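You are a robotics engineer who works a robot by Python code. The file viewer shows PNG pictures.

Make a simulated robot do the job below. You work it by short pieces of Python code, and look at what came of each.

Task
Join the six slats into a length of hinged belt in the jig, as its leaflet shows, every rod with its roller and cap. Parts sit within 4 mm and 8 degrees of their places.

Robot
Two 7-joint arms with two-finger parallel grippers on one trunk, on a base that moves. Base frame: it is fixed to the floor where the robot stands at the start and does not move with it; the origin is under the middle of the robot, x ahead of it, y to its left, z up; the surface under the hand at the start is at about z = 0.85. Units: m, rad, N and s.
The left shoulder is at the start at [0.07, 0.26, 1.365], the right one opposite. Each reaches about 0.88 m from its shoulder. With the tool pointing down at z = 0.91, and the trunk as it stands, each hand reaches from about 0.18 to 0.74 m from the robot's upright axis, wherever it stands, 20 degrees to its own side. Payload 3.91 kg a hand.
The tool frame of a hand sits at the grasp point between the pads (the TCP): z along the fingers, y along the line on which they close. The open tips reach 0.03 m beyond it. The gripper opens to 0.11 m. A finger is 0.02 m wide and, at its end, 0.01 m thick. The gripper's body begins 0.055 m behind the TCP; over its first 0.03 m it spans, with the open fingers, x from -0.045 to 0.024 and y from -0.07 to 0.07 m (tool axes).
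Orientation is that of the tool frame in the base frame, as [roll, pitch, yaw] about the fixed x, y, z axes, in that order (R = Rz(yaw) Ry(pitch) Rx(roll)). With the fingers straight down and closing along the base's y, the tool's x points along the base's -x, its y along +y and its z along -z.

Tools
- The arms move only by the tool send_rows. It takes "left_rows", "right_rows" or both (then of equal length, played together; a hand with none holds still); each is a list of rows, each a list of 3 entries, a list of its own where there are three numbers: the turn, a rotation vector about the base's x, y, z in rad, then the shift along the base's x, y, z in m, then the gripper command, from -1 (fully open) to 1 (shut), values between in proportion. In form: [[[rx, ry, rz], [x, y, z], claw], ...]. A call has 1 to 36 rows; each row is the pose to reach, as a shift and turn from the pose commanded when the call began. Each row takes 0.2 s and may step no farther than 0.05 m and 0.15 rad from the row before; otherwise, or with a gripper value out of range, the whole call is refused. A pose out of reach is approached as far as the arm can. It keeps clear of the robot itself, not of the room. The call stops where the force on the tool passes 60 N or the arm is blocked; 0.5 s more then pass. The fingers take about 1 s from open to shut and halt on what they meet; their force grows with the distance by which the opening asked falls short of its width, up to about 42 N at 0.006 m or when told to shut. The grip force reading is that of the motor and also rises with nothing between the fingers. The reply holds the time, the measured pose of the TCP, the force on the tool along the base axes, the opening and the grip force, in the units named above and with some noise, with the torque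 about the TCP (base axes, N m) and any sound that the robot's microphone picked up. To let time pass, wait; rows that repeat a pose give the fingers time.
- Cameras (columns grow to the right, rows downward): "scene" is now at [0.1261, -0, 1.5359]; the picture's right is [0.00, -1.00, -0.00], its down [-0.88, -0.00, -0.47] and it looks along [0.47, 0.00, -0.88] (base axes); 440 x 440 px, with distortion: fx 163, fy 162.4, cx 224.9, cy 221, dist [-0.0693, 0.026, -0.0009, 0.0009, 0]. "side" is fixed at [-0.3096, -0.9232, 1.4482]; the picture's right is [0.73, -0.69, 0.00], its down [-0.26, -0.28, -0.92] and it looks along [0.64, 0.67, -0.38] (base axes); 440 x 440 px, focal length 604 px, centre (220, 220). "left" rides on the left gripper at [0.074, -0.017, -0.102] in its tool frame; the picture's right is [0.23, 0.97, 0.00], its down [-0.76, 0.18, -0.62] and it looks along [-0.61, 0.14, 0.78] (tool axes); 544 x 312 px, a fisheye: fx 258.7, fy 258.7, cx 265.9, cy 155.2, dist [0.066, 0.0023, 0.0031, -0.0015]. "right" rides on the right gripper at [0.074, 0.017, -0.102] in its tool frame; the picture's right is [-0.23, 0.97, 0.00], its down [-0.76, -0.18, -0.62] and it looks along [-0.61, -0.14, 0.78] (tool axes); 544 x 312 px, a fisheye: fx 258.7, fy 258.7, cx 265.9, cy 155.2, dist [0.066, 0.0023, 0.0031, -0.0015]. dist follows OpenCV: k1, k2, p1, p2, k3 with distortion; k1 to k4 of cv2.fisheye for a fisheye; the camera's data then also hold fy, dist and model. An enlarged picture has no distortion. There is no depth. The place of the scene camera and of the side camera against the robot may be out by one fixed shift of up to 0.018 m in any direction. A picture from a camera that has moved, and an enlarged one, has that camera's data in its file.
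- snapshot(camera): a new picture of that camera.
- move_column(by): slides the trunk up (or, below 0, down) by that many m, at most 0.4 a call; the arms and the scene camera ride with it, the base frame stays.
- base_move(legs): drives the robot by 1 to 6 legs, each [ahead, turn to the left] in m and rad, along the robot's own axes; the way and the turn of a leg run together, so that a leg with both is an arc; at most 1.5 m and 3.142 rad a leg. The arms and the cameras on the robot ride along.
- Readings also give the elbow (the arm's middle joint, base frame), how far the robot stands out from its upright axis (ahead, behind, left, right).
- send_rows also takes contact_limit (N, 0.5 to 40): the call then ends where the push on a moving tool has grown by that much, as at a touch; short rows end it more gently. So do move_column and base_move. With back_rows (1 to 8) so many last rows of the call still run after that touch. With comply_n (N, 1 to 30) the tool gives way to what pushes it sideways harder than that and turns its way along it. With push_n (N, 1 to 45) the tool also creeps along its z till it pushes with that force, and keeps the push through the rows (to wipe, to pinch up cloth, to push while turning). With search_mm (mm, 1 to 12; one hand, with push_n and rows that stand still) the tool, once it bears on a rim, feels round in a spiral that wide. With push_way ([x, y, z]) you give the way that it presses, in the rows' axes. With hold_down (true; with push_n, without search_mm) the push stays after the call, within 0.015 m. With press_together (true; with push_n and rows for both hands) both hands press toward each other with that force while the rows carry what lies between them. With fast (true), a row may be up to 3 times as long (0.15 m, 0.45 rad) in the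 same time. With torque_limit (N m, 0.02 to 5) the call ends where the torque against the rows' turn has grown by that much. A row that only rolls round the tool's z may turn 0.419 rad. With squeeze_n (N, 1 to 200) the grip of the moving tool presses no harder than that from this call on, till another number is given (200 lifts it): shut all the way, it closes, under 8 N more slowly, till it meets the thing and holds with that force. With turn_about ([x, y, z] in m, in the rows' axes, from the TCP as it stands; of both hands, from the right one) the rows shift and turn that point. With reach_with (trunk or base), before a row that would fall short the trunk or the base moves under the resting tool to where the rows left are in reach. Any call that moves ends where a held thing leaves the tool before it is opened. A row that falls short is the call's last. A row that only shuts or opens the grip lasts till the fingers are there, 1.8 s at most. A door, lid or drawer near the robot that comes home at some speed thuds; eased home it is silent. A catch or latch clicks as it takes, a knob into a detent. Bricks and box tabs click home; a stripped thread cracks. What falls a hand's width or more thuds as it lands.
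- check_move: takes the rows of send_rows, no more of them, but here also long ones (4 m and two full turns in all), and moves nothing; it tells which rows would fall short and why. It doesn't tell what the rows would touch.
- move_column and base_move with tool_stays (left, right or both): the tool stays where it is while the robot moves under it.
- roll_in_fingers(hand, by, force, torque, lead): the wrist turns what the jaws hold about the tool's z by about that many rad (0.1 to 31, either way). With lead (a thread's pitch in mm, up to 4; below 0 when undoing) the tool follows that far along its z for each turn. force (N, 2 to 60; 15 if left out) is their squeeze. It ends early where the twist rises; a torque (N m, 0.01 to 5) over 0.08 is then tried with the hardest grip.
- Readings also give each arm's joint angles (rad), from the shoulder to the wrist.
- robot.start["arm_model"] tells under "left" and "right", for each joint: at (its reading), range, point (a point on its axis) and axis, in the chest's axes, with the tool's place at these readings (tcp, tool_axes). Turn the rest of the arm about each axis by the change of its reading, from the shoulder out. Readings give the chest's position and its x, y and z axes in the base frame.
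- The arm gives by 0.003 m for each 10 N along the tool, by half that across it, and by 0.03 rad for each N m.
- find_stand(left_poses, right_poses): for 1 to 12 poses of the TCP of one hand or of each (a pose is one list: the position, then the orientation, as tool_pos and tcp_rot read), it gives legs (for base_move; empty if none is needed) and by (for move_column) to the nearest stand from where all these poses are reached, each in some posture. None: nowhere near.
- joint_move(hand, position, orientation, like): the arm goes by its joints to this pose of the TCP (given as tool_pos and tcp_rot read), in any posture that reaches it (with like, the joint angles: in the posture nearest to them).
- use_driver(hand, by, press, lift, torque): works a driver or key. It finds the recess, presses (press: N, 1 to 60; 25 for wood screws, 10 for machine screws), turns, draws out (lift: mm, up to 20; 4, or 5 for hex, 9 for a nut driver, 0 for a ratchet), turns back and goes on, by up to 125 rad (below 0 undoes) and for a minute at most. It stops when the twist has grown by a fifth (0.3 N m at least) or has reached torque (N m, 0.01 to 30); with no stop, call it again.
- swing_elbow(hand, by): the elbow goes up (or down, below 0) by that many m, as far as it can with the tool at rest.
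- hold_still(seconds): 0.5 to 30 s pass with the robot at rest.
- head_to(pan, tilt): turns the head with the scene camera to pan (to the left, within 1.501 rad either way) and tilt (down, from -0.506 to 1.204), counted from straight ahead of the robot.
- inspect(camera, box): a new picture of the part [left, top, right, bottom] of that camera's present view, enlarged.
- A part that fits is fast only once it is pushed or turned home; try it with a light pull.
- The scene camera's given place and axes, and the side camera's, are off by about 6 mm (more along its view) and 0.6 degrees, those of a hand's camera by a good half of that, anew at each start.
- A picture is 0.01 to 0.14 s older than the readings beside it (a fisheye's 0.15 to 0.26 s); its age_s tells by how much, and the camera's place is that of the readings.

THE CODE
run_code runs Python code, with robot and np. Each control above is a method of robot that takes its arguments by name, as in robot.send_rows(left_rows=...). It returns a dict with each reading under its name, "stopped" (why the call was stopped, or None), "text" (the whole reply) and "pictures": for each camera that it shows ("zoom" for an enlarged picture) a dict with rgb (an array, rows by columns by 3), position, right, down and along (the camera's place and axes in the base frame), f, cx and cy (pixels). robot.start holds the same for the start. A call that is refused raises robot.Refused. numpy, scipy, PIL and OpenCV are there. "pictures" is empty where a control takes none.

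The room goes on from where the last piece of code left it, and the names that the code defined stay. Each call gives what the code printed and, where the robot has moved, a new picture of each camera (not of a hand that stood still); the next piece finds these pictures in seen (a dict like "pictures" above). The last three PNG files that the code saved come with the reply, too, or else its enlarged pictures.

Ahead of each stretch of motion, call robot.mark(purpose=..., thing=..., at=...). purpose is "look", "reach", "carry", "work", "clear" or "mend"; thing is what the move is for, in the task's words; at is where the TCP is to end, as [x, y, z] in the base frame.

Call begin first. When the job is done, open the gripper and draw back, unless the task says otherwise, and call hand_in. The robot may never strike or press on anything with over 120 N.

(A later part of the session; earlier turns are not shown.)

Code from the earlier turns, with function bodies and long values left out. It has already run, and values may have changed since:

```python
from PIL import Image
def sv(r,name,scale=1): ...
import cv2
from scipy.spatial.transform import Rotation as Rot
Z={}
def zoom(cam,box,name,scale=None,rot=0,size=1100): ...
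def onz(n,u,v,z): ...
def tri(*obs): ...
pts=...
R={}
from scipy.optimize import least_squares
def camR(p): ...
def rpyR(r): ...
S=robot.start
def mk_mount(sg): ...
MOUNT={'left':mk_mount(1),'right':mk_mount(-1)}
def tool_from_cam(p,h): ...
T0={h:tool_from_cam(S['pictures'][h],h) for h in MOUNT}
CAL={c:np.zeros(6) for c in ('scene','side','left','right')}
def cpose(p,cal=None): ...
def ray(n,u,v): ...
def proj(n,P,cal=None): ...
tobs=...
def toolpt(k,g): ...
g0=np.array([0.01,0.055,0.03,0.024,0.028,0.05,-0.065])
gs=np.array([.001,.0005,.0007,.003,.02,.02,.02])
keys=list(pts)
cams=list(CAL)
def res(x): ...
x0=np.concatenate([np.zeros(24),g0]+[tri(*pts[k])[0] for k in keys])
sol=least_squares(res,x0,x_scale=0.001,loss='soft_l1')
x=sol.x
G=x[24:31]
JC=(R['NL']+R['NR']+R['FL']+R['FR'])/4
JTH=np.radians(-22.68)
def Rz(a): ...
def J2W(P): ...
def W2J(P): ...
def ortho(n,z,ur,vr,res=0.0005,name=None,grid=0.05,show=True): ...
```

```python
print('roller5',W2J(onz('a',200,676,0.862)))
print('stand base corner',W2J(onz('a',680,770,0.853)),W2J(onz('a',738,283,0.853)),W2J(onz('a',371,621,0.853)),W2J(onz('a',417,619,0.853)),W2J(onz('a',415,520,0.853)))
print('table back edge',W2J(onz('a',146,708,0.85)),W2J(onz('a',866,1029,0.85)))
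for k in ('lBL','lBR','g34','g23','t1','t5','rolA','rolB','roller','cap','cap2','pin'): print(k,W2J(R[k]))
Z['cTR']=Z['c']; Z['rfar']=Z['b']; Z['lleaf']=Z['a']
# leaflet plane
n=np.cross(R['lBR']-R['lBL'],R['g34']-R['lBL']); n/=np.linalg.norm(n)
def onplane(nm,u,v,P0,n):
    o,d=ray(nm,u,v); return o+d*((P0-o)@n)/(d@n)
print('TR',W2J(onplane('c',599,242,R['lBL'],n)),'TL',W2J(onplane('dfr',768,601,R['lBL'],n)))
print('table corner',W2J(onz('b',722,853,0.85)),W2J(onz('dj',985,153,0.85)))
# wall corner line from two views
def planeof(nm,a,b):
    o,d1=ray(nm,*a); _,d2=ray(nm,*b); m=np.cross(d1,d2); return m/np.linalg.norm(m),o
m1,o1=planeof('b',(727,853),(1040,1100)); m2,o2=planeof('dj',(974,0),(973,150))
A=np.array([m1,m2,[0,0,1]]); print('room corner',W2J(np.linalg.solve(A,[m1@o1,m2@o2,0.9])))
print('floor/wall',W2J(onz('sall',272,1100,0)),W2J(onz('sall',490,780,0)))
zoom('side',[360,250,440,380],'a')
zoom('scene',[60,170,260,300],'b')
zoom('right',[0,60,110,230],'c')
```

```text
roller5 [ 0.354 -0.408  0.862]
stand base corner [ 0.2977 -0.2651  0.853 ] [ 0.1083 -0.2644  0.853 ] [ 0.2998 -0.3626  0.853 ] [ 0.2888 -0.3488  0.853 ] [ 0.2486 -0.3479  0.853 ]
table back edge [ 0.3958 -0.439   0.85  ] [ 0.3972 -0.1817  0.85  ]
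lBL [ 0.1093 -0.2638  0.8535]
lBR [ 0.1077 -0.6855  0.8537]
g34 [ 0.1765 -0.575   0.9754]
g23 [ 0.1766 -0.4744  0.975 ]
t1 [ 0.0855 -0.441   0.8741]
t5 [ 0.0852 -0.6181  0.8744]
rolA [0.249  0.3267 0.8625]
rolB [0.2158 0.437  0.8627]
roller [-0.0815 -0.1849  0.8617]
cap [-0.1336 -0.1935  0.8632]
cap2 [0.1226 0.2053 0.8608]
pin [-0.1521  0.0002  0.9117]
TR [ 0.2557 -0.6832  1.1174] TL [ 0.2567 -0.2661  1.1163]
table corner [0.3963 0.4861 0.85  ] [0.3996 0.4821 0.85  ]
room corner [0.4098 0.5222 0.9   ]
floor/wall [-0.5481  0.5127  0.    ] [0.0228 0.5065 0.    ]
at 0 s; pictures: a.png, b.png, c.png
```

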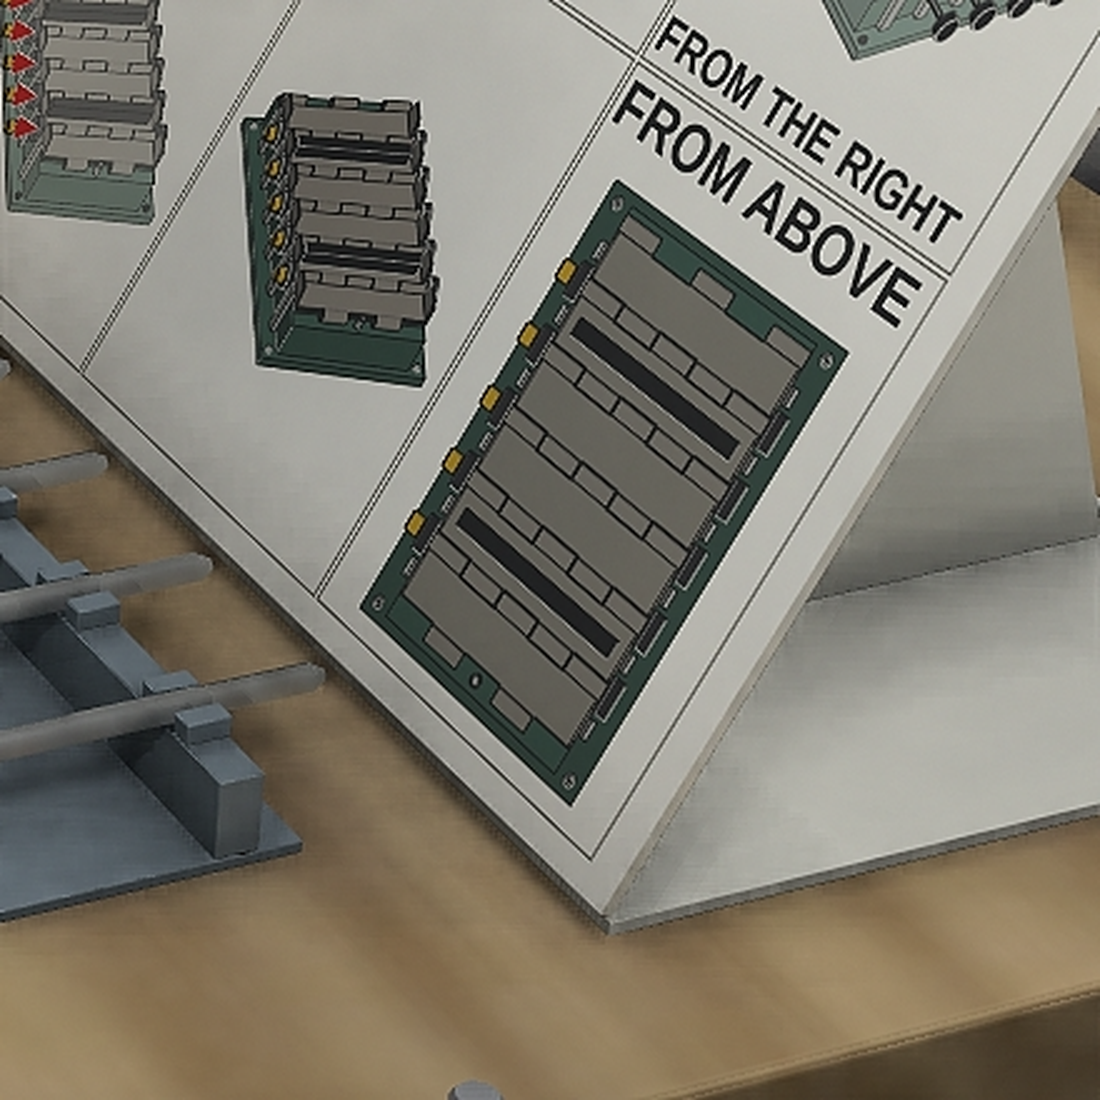

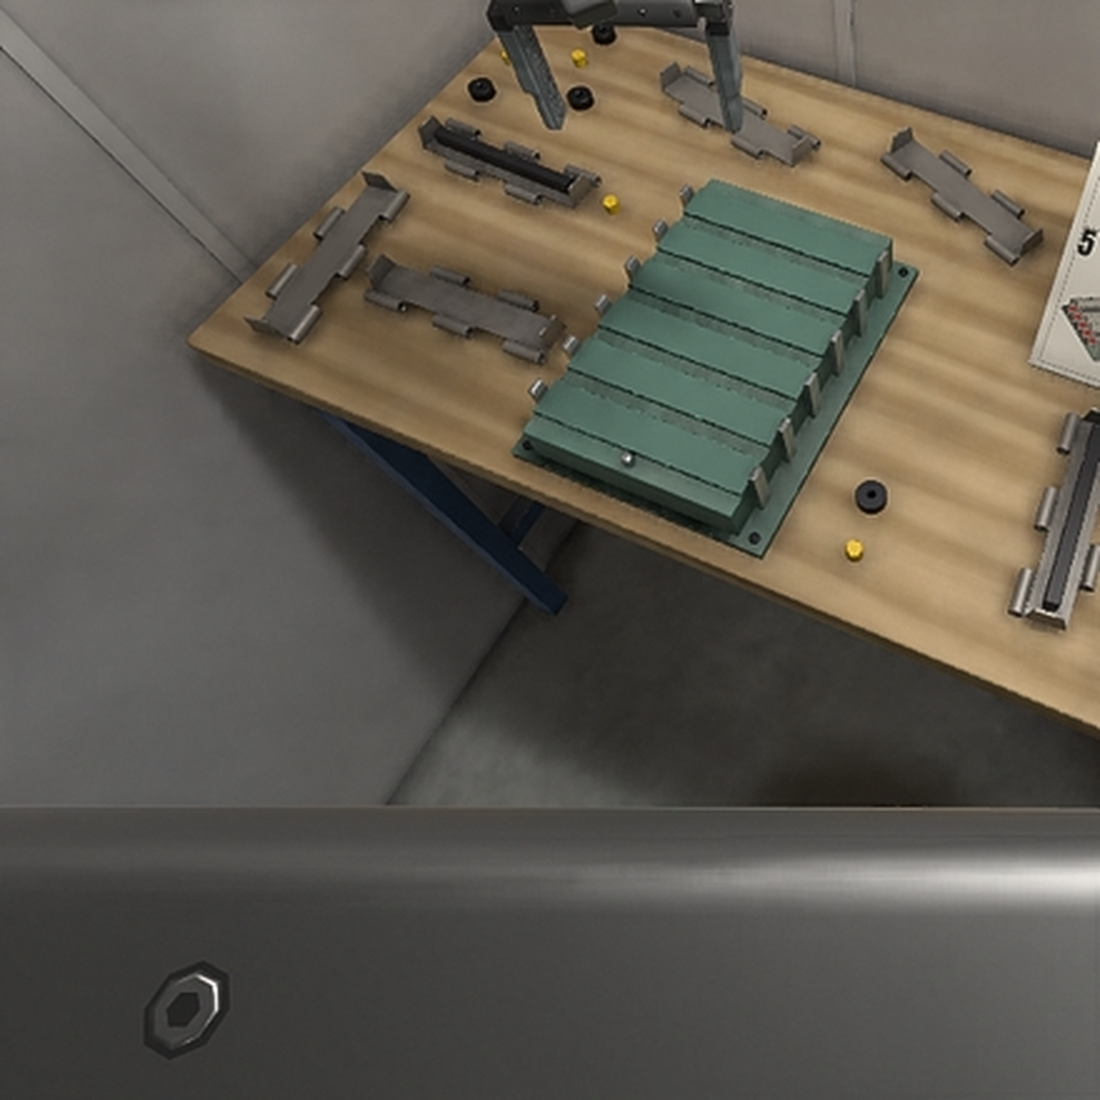

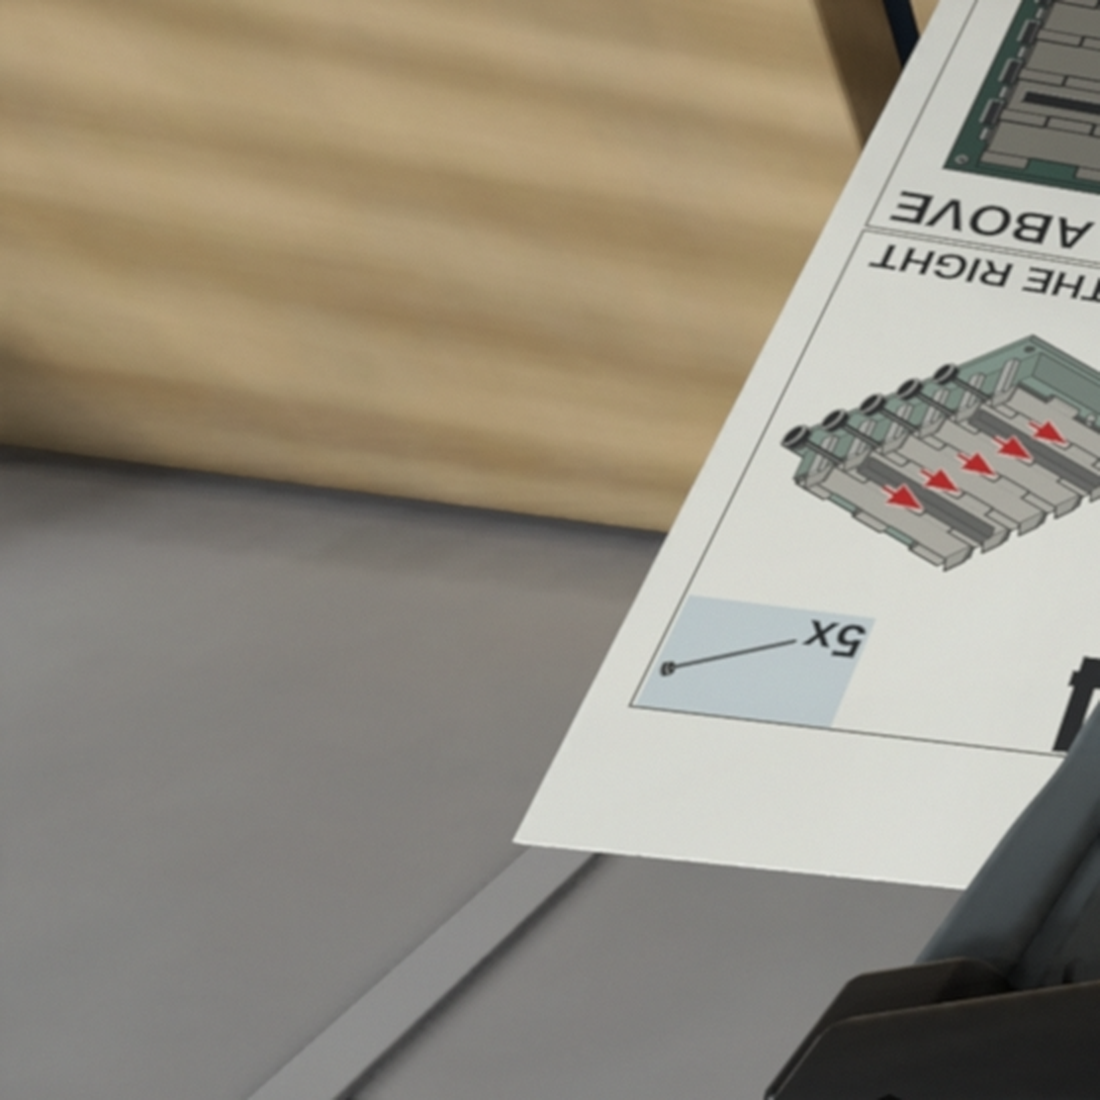

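```python
AM=S['arm_model']
class Arm:
    def __init__(s,h):
        m=AM[h]; s.h=h; s.at=np.array(m['at']); s.rng=np.array(m['range']); s.P=np.array(m['point']); s.A=np.array(m['axis']); s.A/=np.linalg.norm(s.A,axis=1)[:,None]
        s.tcp=np.array(m['tcp']); U,_,Vt=np.linalg.svd(np.array(m['tool_axes']).T); s.R=U@Vt
        s.K=[np.array([[0,-a[2],a[1]],[a[2],0,-a[0]],[-a[1],a[0],0]]) for a in s.A]; s.K2=[k@k for k in s.K]
    def fk(s,q):
        Rr=np.eye(3); t=np.zeros(3); Ps=np.zeros((7,3)); As=np.zeros((7,3)); d=q-s.at
        for i in range(7):
            Ps[i]=Rr@s.P[i]+t; As[i]=Rr@s.A[i]
            Ri=np.eye(3)+np.sin(d[i])*s.K[i]+(1-np.cos(d[i]))*s.K2[i]
            t=t+Rr@(s.P[i]-Ri@s.P[i]); Rr=Rr@Ri
        return Rr@s.tcp+t,Rr@s.R,Ps,As
    def ik(s,p,Rt,q0,it=60,mar=0.0):
        q=np.array(q0,float); lo=s.rng[:,0]+mar; hi=s.rng[:,1]-mar
        for _ in range(it):
            c,Rc,Ps,As=s.fk(q); E=Rt@Rc.T
            w=cv2.Rodrigues(E)[0].ravel()
            e=np.concatenate([p-c,0.25*w])
            if np.linalg.norm(e)<2e-4: return q,0.
            J=np.vstack([np.cross(As,c-Ps).T,0.25*As.T]); free=np.ones(7,bool)
            for _2 in range(3):
                Jf=J*free; dq=Jf.T@np.linalg.solve(Jf@Jf.T+2e-4*np.eye(6),e)
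                bad=((q<=lo+1e-6)&(dq<0))|((q>=hi-1e-6)&(dq>0))
                if not bad.any(): break
                free&=~bad
            m=np.abs(dq).max(); q=np.clip(q+dq*min(1,0.4/max(m,1e-9)),lo,hi)
        return q,float(np.linalg.norm(e))
ARM={h:Arm(h) for h in('left','right')}
for h in ARM:
    a=ARM[h]; print(h,a.fk(np.zeros(7))[0]); print(a.fk(np.zeros(7))[2]); print(a.fk(np.zeros(7))[3]); print(a.fk(np.zeros(7))[1])
    print(a.fk(np.array(S[h+'_joint angles']))[2][3]+S['chest position'],S[h+'_elbow'])
zoom('side',[0,0,260,260],'a')
zoom('scene',[0,0,220,220],'b')
zoom('scene',[240,0,440,200],'c')
```

```text
left [ 0.0698  0.2605 -0.8779]
[[ 0.0697  0.1879  0.0001]
 [ 0.0697  0.2602  0.0001]
 [ 0.0697  0.2603 -0.1134]
 [ 0.1007  0.2603 -0.3783]
 [ 0.0697  0.2603 -0.6103]
 [ 0.0698  0.2604 -0.6879]
 [ 0.0698  0.2604 -0.7429]]
[[ 0.     -1.      0.0001]
 [ 1.      0.      0.0002]
 [-0.0001 -0.      1.    ]
 [ 0.     -1.     -0.0001]
 [ 1.      0.0001  0.0002]
 [ 0.0001 -1.     -0.    ]
 [-0.0002 -0.      1.    ]]
[[-1.     -0.      0.0002]
 [-0.      1.      0.    ]
 [-0.0002  0.     -1.    ]]
[0.4369 0.3362 1.4327] [0.4352, 0.335, 1.4324]
right [ 0.07   -0.2603 -0.8779]
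[[ 0.0697 -0.1877  0.0001]
 [ 0.0697 -0.2601  0.0001]
 [ 0.0697 -0.2601 -0.1134]
 [ 0.1008 -0.2602 -0.3783]
 [ 0.0698 -0.2602 -0.6103]
 [ 0.0699 -0.2602 -0.6879]
 [ 0.0699 -0.2603 -0.7429]]
[[ 0.     -1.      0.0001]
 [-1.     -0.     -0.0002]
 [ 0.0002 -0.0002 -1.    ]
 [-0.     -1.      0.0001]
 [-1.     -0.     -0.0002]
 [ 0.     -1.      0.0001]
 [ 0.0003 -0.0002 -1.    ]]
[[-1.      0.      0.0003]
 [ 0.      1.     -0.0002]
 [-0.0003 -0.0002 -1.    ]]
[ 0.374  -0.4677  1.4595] [0.371, -0.4668, 1.4601]
at 0 s; pictures: a.png, b.png, c.png
```

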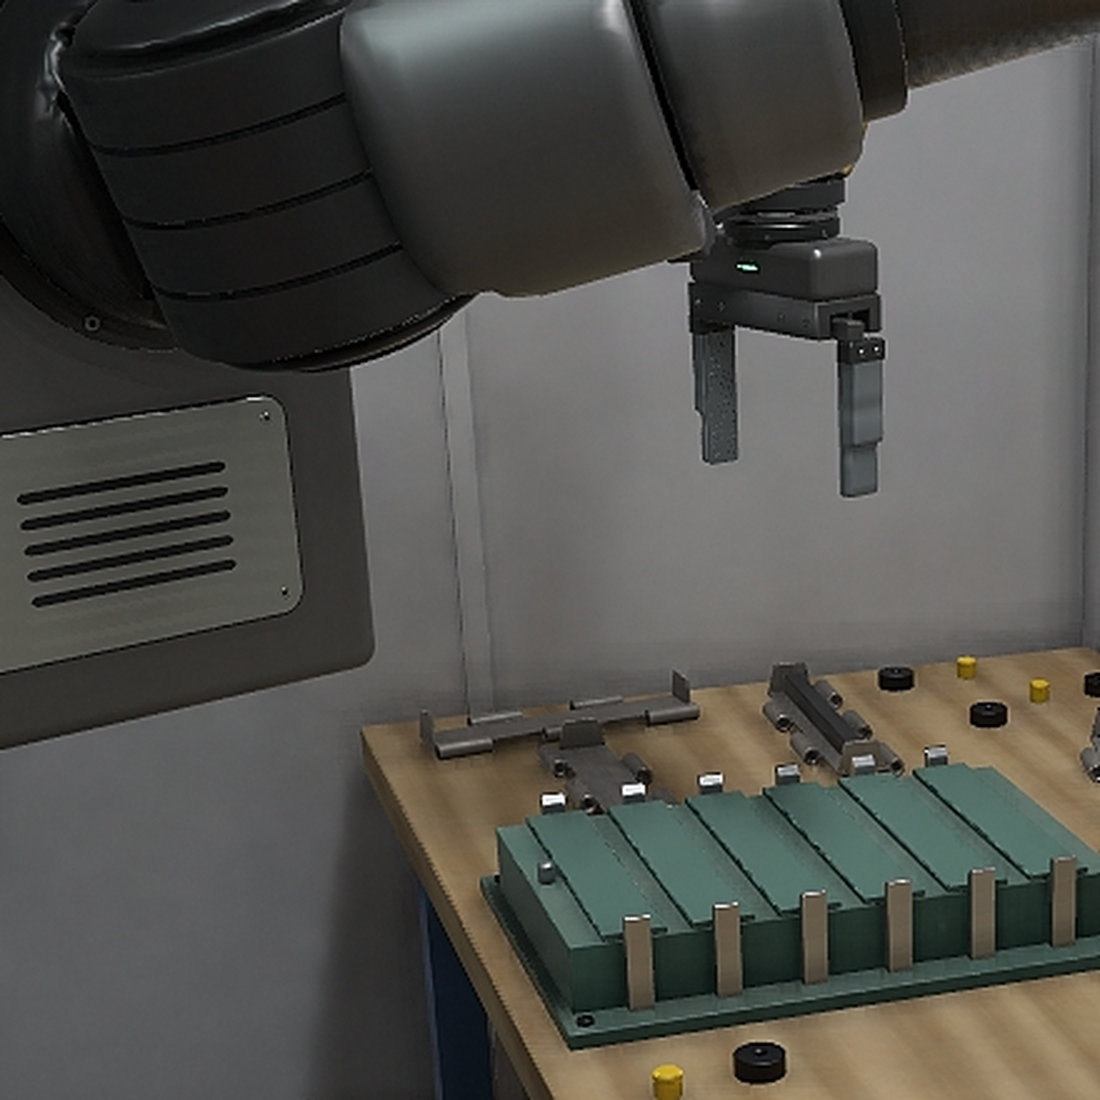

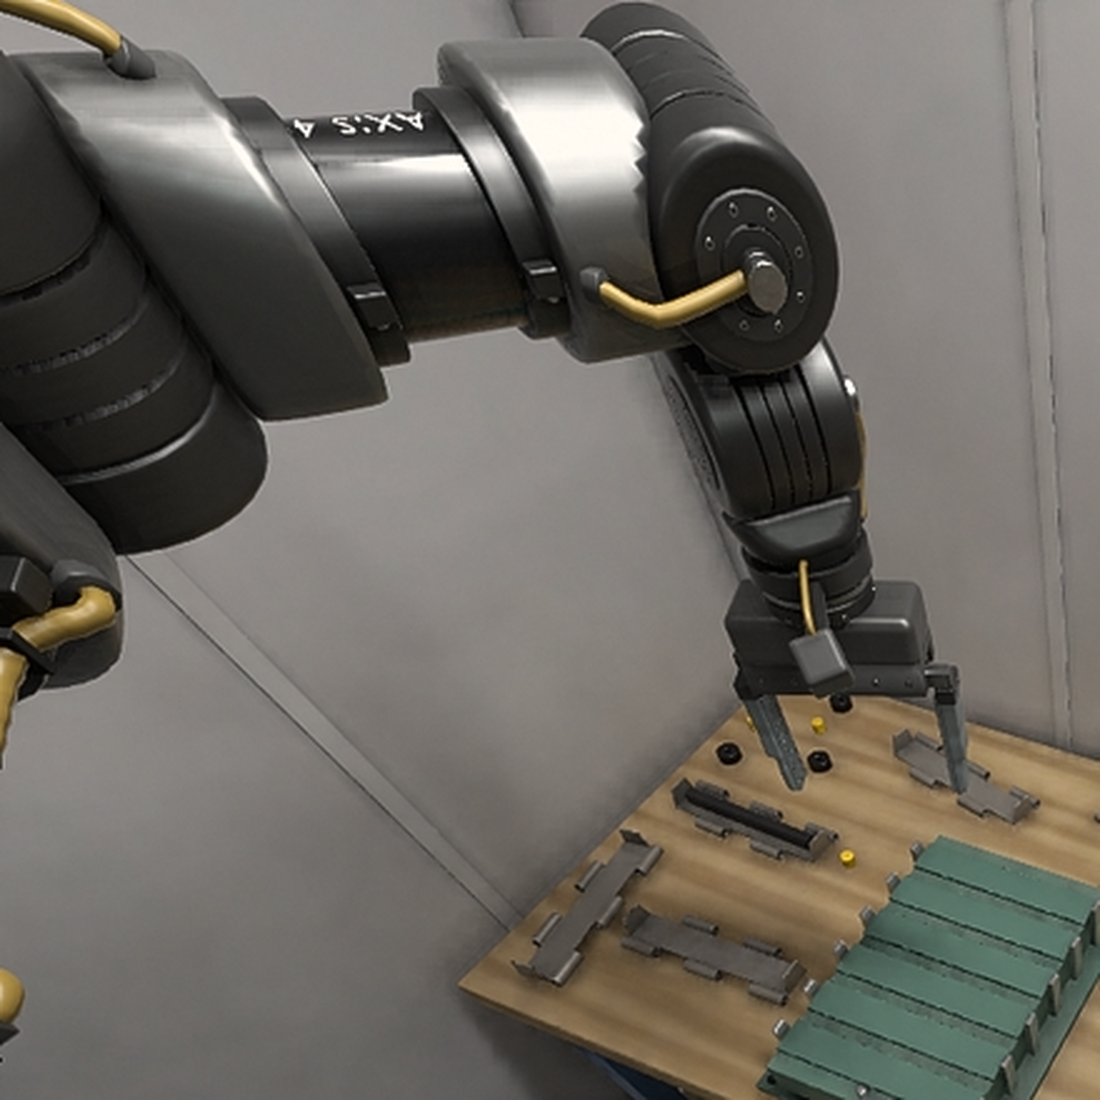

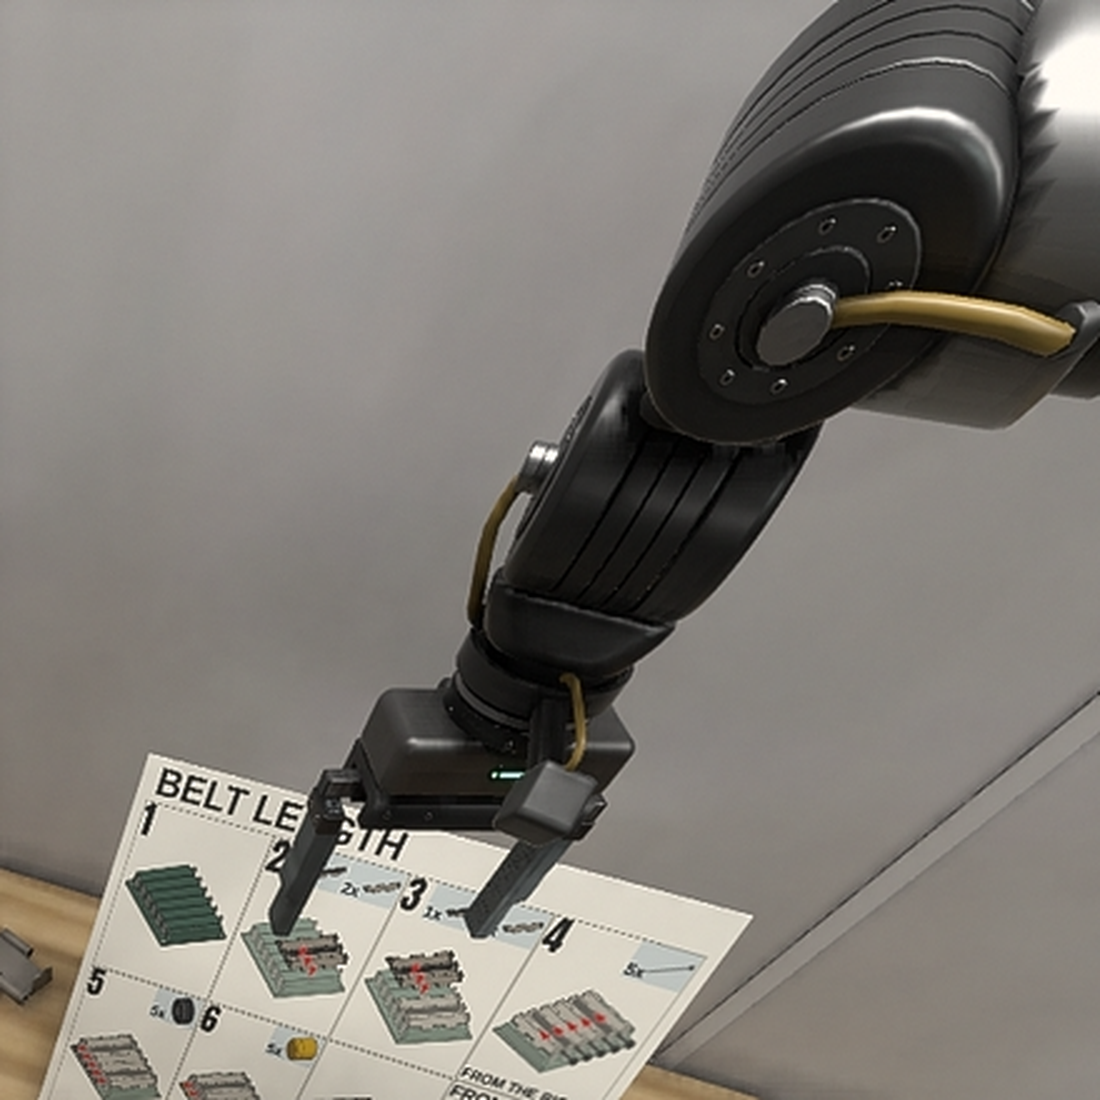

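```python
print(W2J(onplane('a',373,660,np.array([0,-0.13,0]),np.array([0,1.,0]))),onplane('a',373,660,np.array([0,-0.13,0]),np.array([0,1.,0])))
zoom('side',[245,158,295,208],'dP3')
zoom('left',[335,35,450,150],'lP2')
zoom('side',[170,250,240,320],'dC2')
```

```text
[-0.2963 -0.4402  1.1704] [ 0.1565 -0.13    1.1704]
at 0 s; pictures: dP3.png, lP2.png, dC2.png
```

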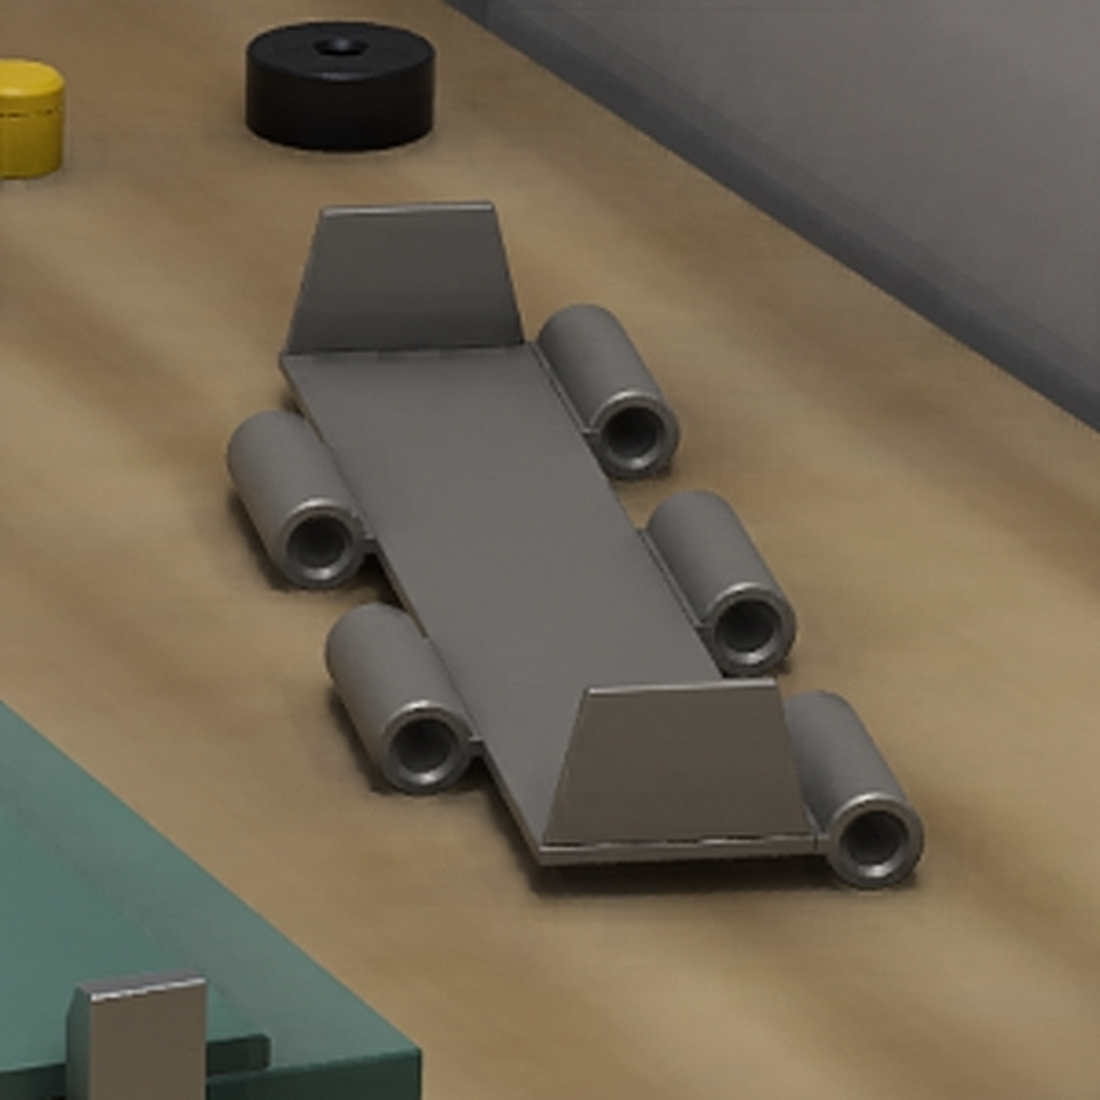

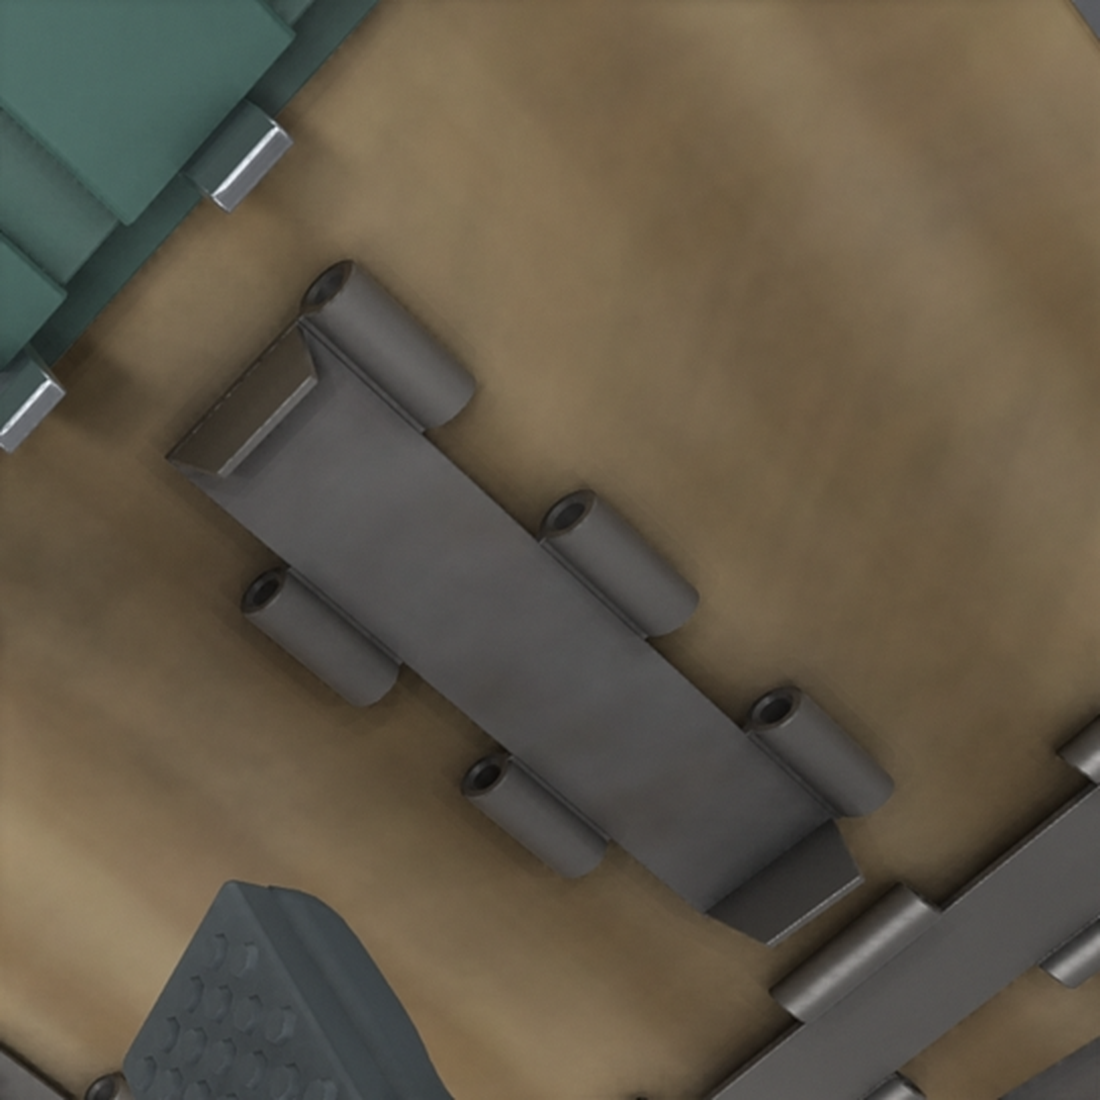

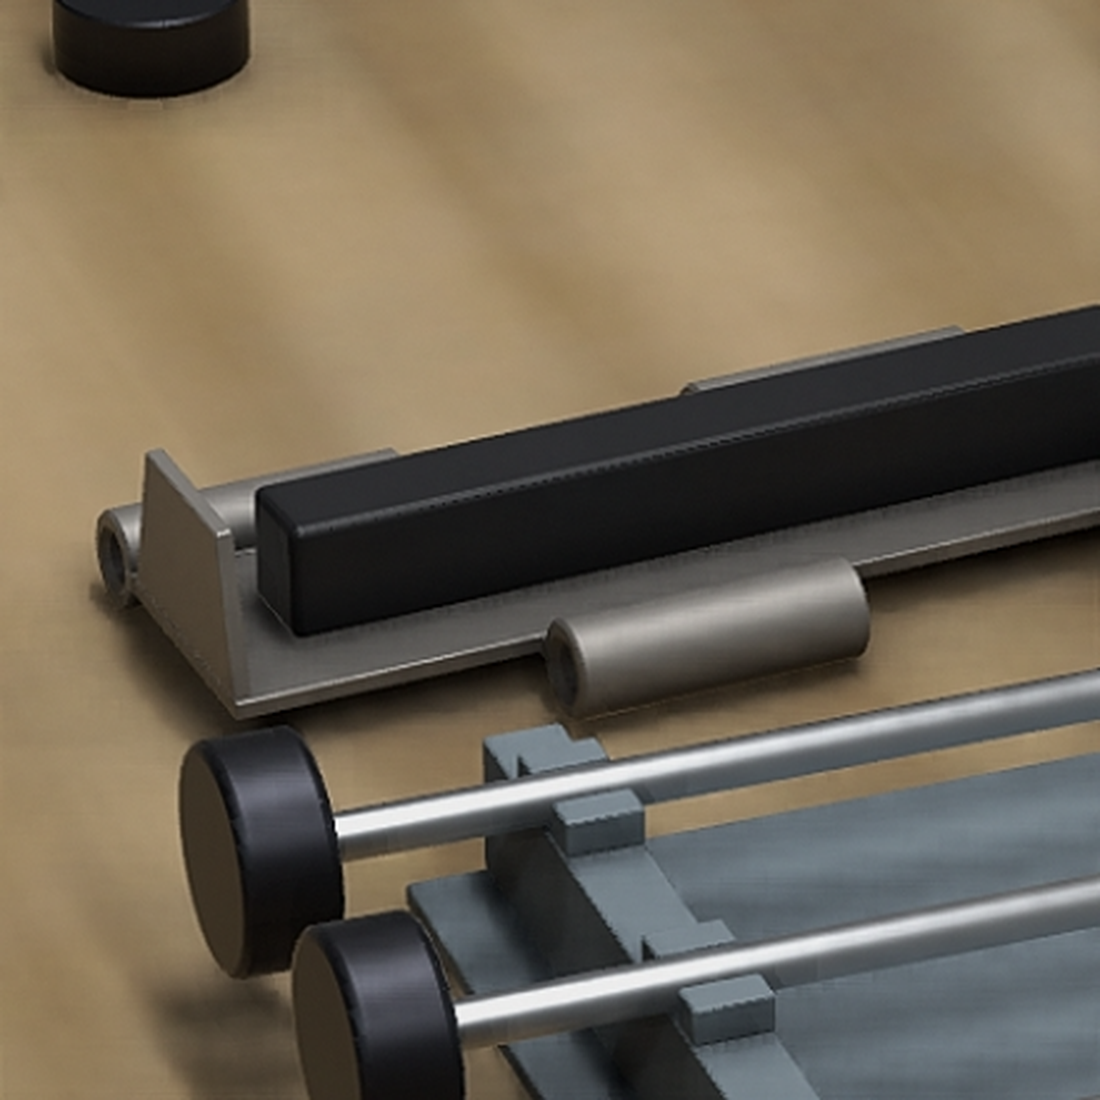

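```python
def mmpp(n,P):
    p=Z[n]; o,Rc=cpose(p); return ((np.asarray(P)-o)@Rc)[2]/p['f']/p['s']*1000
P=onz('dP3',876,842,0.856); k=mmpp('dP3',P); print('mm/px',k,'knuckle OD',95*k,'bore',56*k,'chamfer',76*k,'plate w',275*k,'t',16*k/0.93,'wing h',158*k/0.93)
print([W2J(onz('dP3',*a,0.856)) for a in [(876,842),(748,630),(637,436),(426,748),(322,545)]])
P=onz('dP3',341,46,0.862); k=mmpp('dP3',P); print(W2J(P),'roller D',189*k,'h',(149-74)*k/0.94,'hole chamfer',50*k)
print([W2J(onz('lP2',*a,0.857)) for a in [(166,458),(301,318),(705,912),(835,820),(424,433),(541,541),(647,638),(745,731),(290,568),(402,662),(512,755),(609,841)]])
zoom('side',[140,235,195,275],'dsm')
zoom('right',[130,0,260,40],'rtip')
zoom('side',[225,180,275,235],'dpost')
```

```text
mm/px 0.12550666107753342 knuckle OD 11.923132802365675 bore 7.0283730203418715 chamfer 9.53850624189254 plate w 34.51433179632169 t 2.159254384129607 wing h 21.32263704327987
[array([0.2911, 0.0475, 0.856 ]), array([0.3105, 0.1255, 0.856 ]), array([0.3306, 0.2029, 0.856 ]), array([0.2527, 0.0994, 0.856 ]), array([0.2722, 0.1769, 0.856 ])]
[0.3584 0.3659 0.862 ] roller D 27.913570118857148 h 11.783844190669178 hole chamfer 7.3845423594860184
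[array([-0.0302,  0.1602,  0.857 ]), array([-0.0658,  0.1604,  0.857 ]), array([-0.0334,  0.359 ,  0.857 ]), array([-0.0671,  0.36  ,  0.857 ]), array([-0.0661,  0.2003,  0.857 ]), array([-0.0667,  0.2409,  0.857 ]), array([-0.0673,  0.2803,  0.857 ]), array([-0.0675,  0.32  ,  0.857 ]), array([-0.03  ,  0.2013,  0.857 ]), array([-0.0307,  0.2402,  0.857 ]), array([-0.0312,  0.2813,  0.857 ]), array([-0.0311,  0.3209,  0.857 ])]
at 0 s; pictures: dsm.png, rtip.png, dpost.png
```

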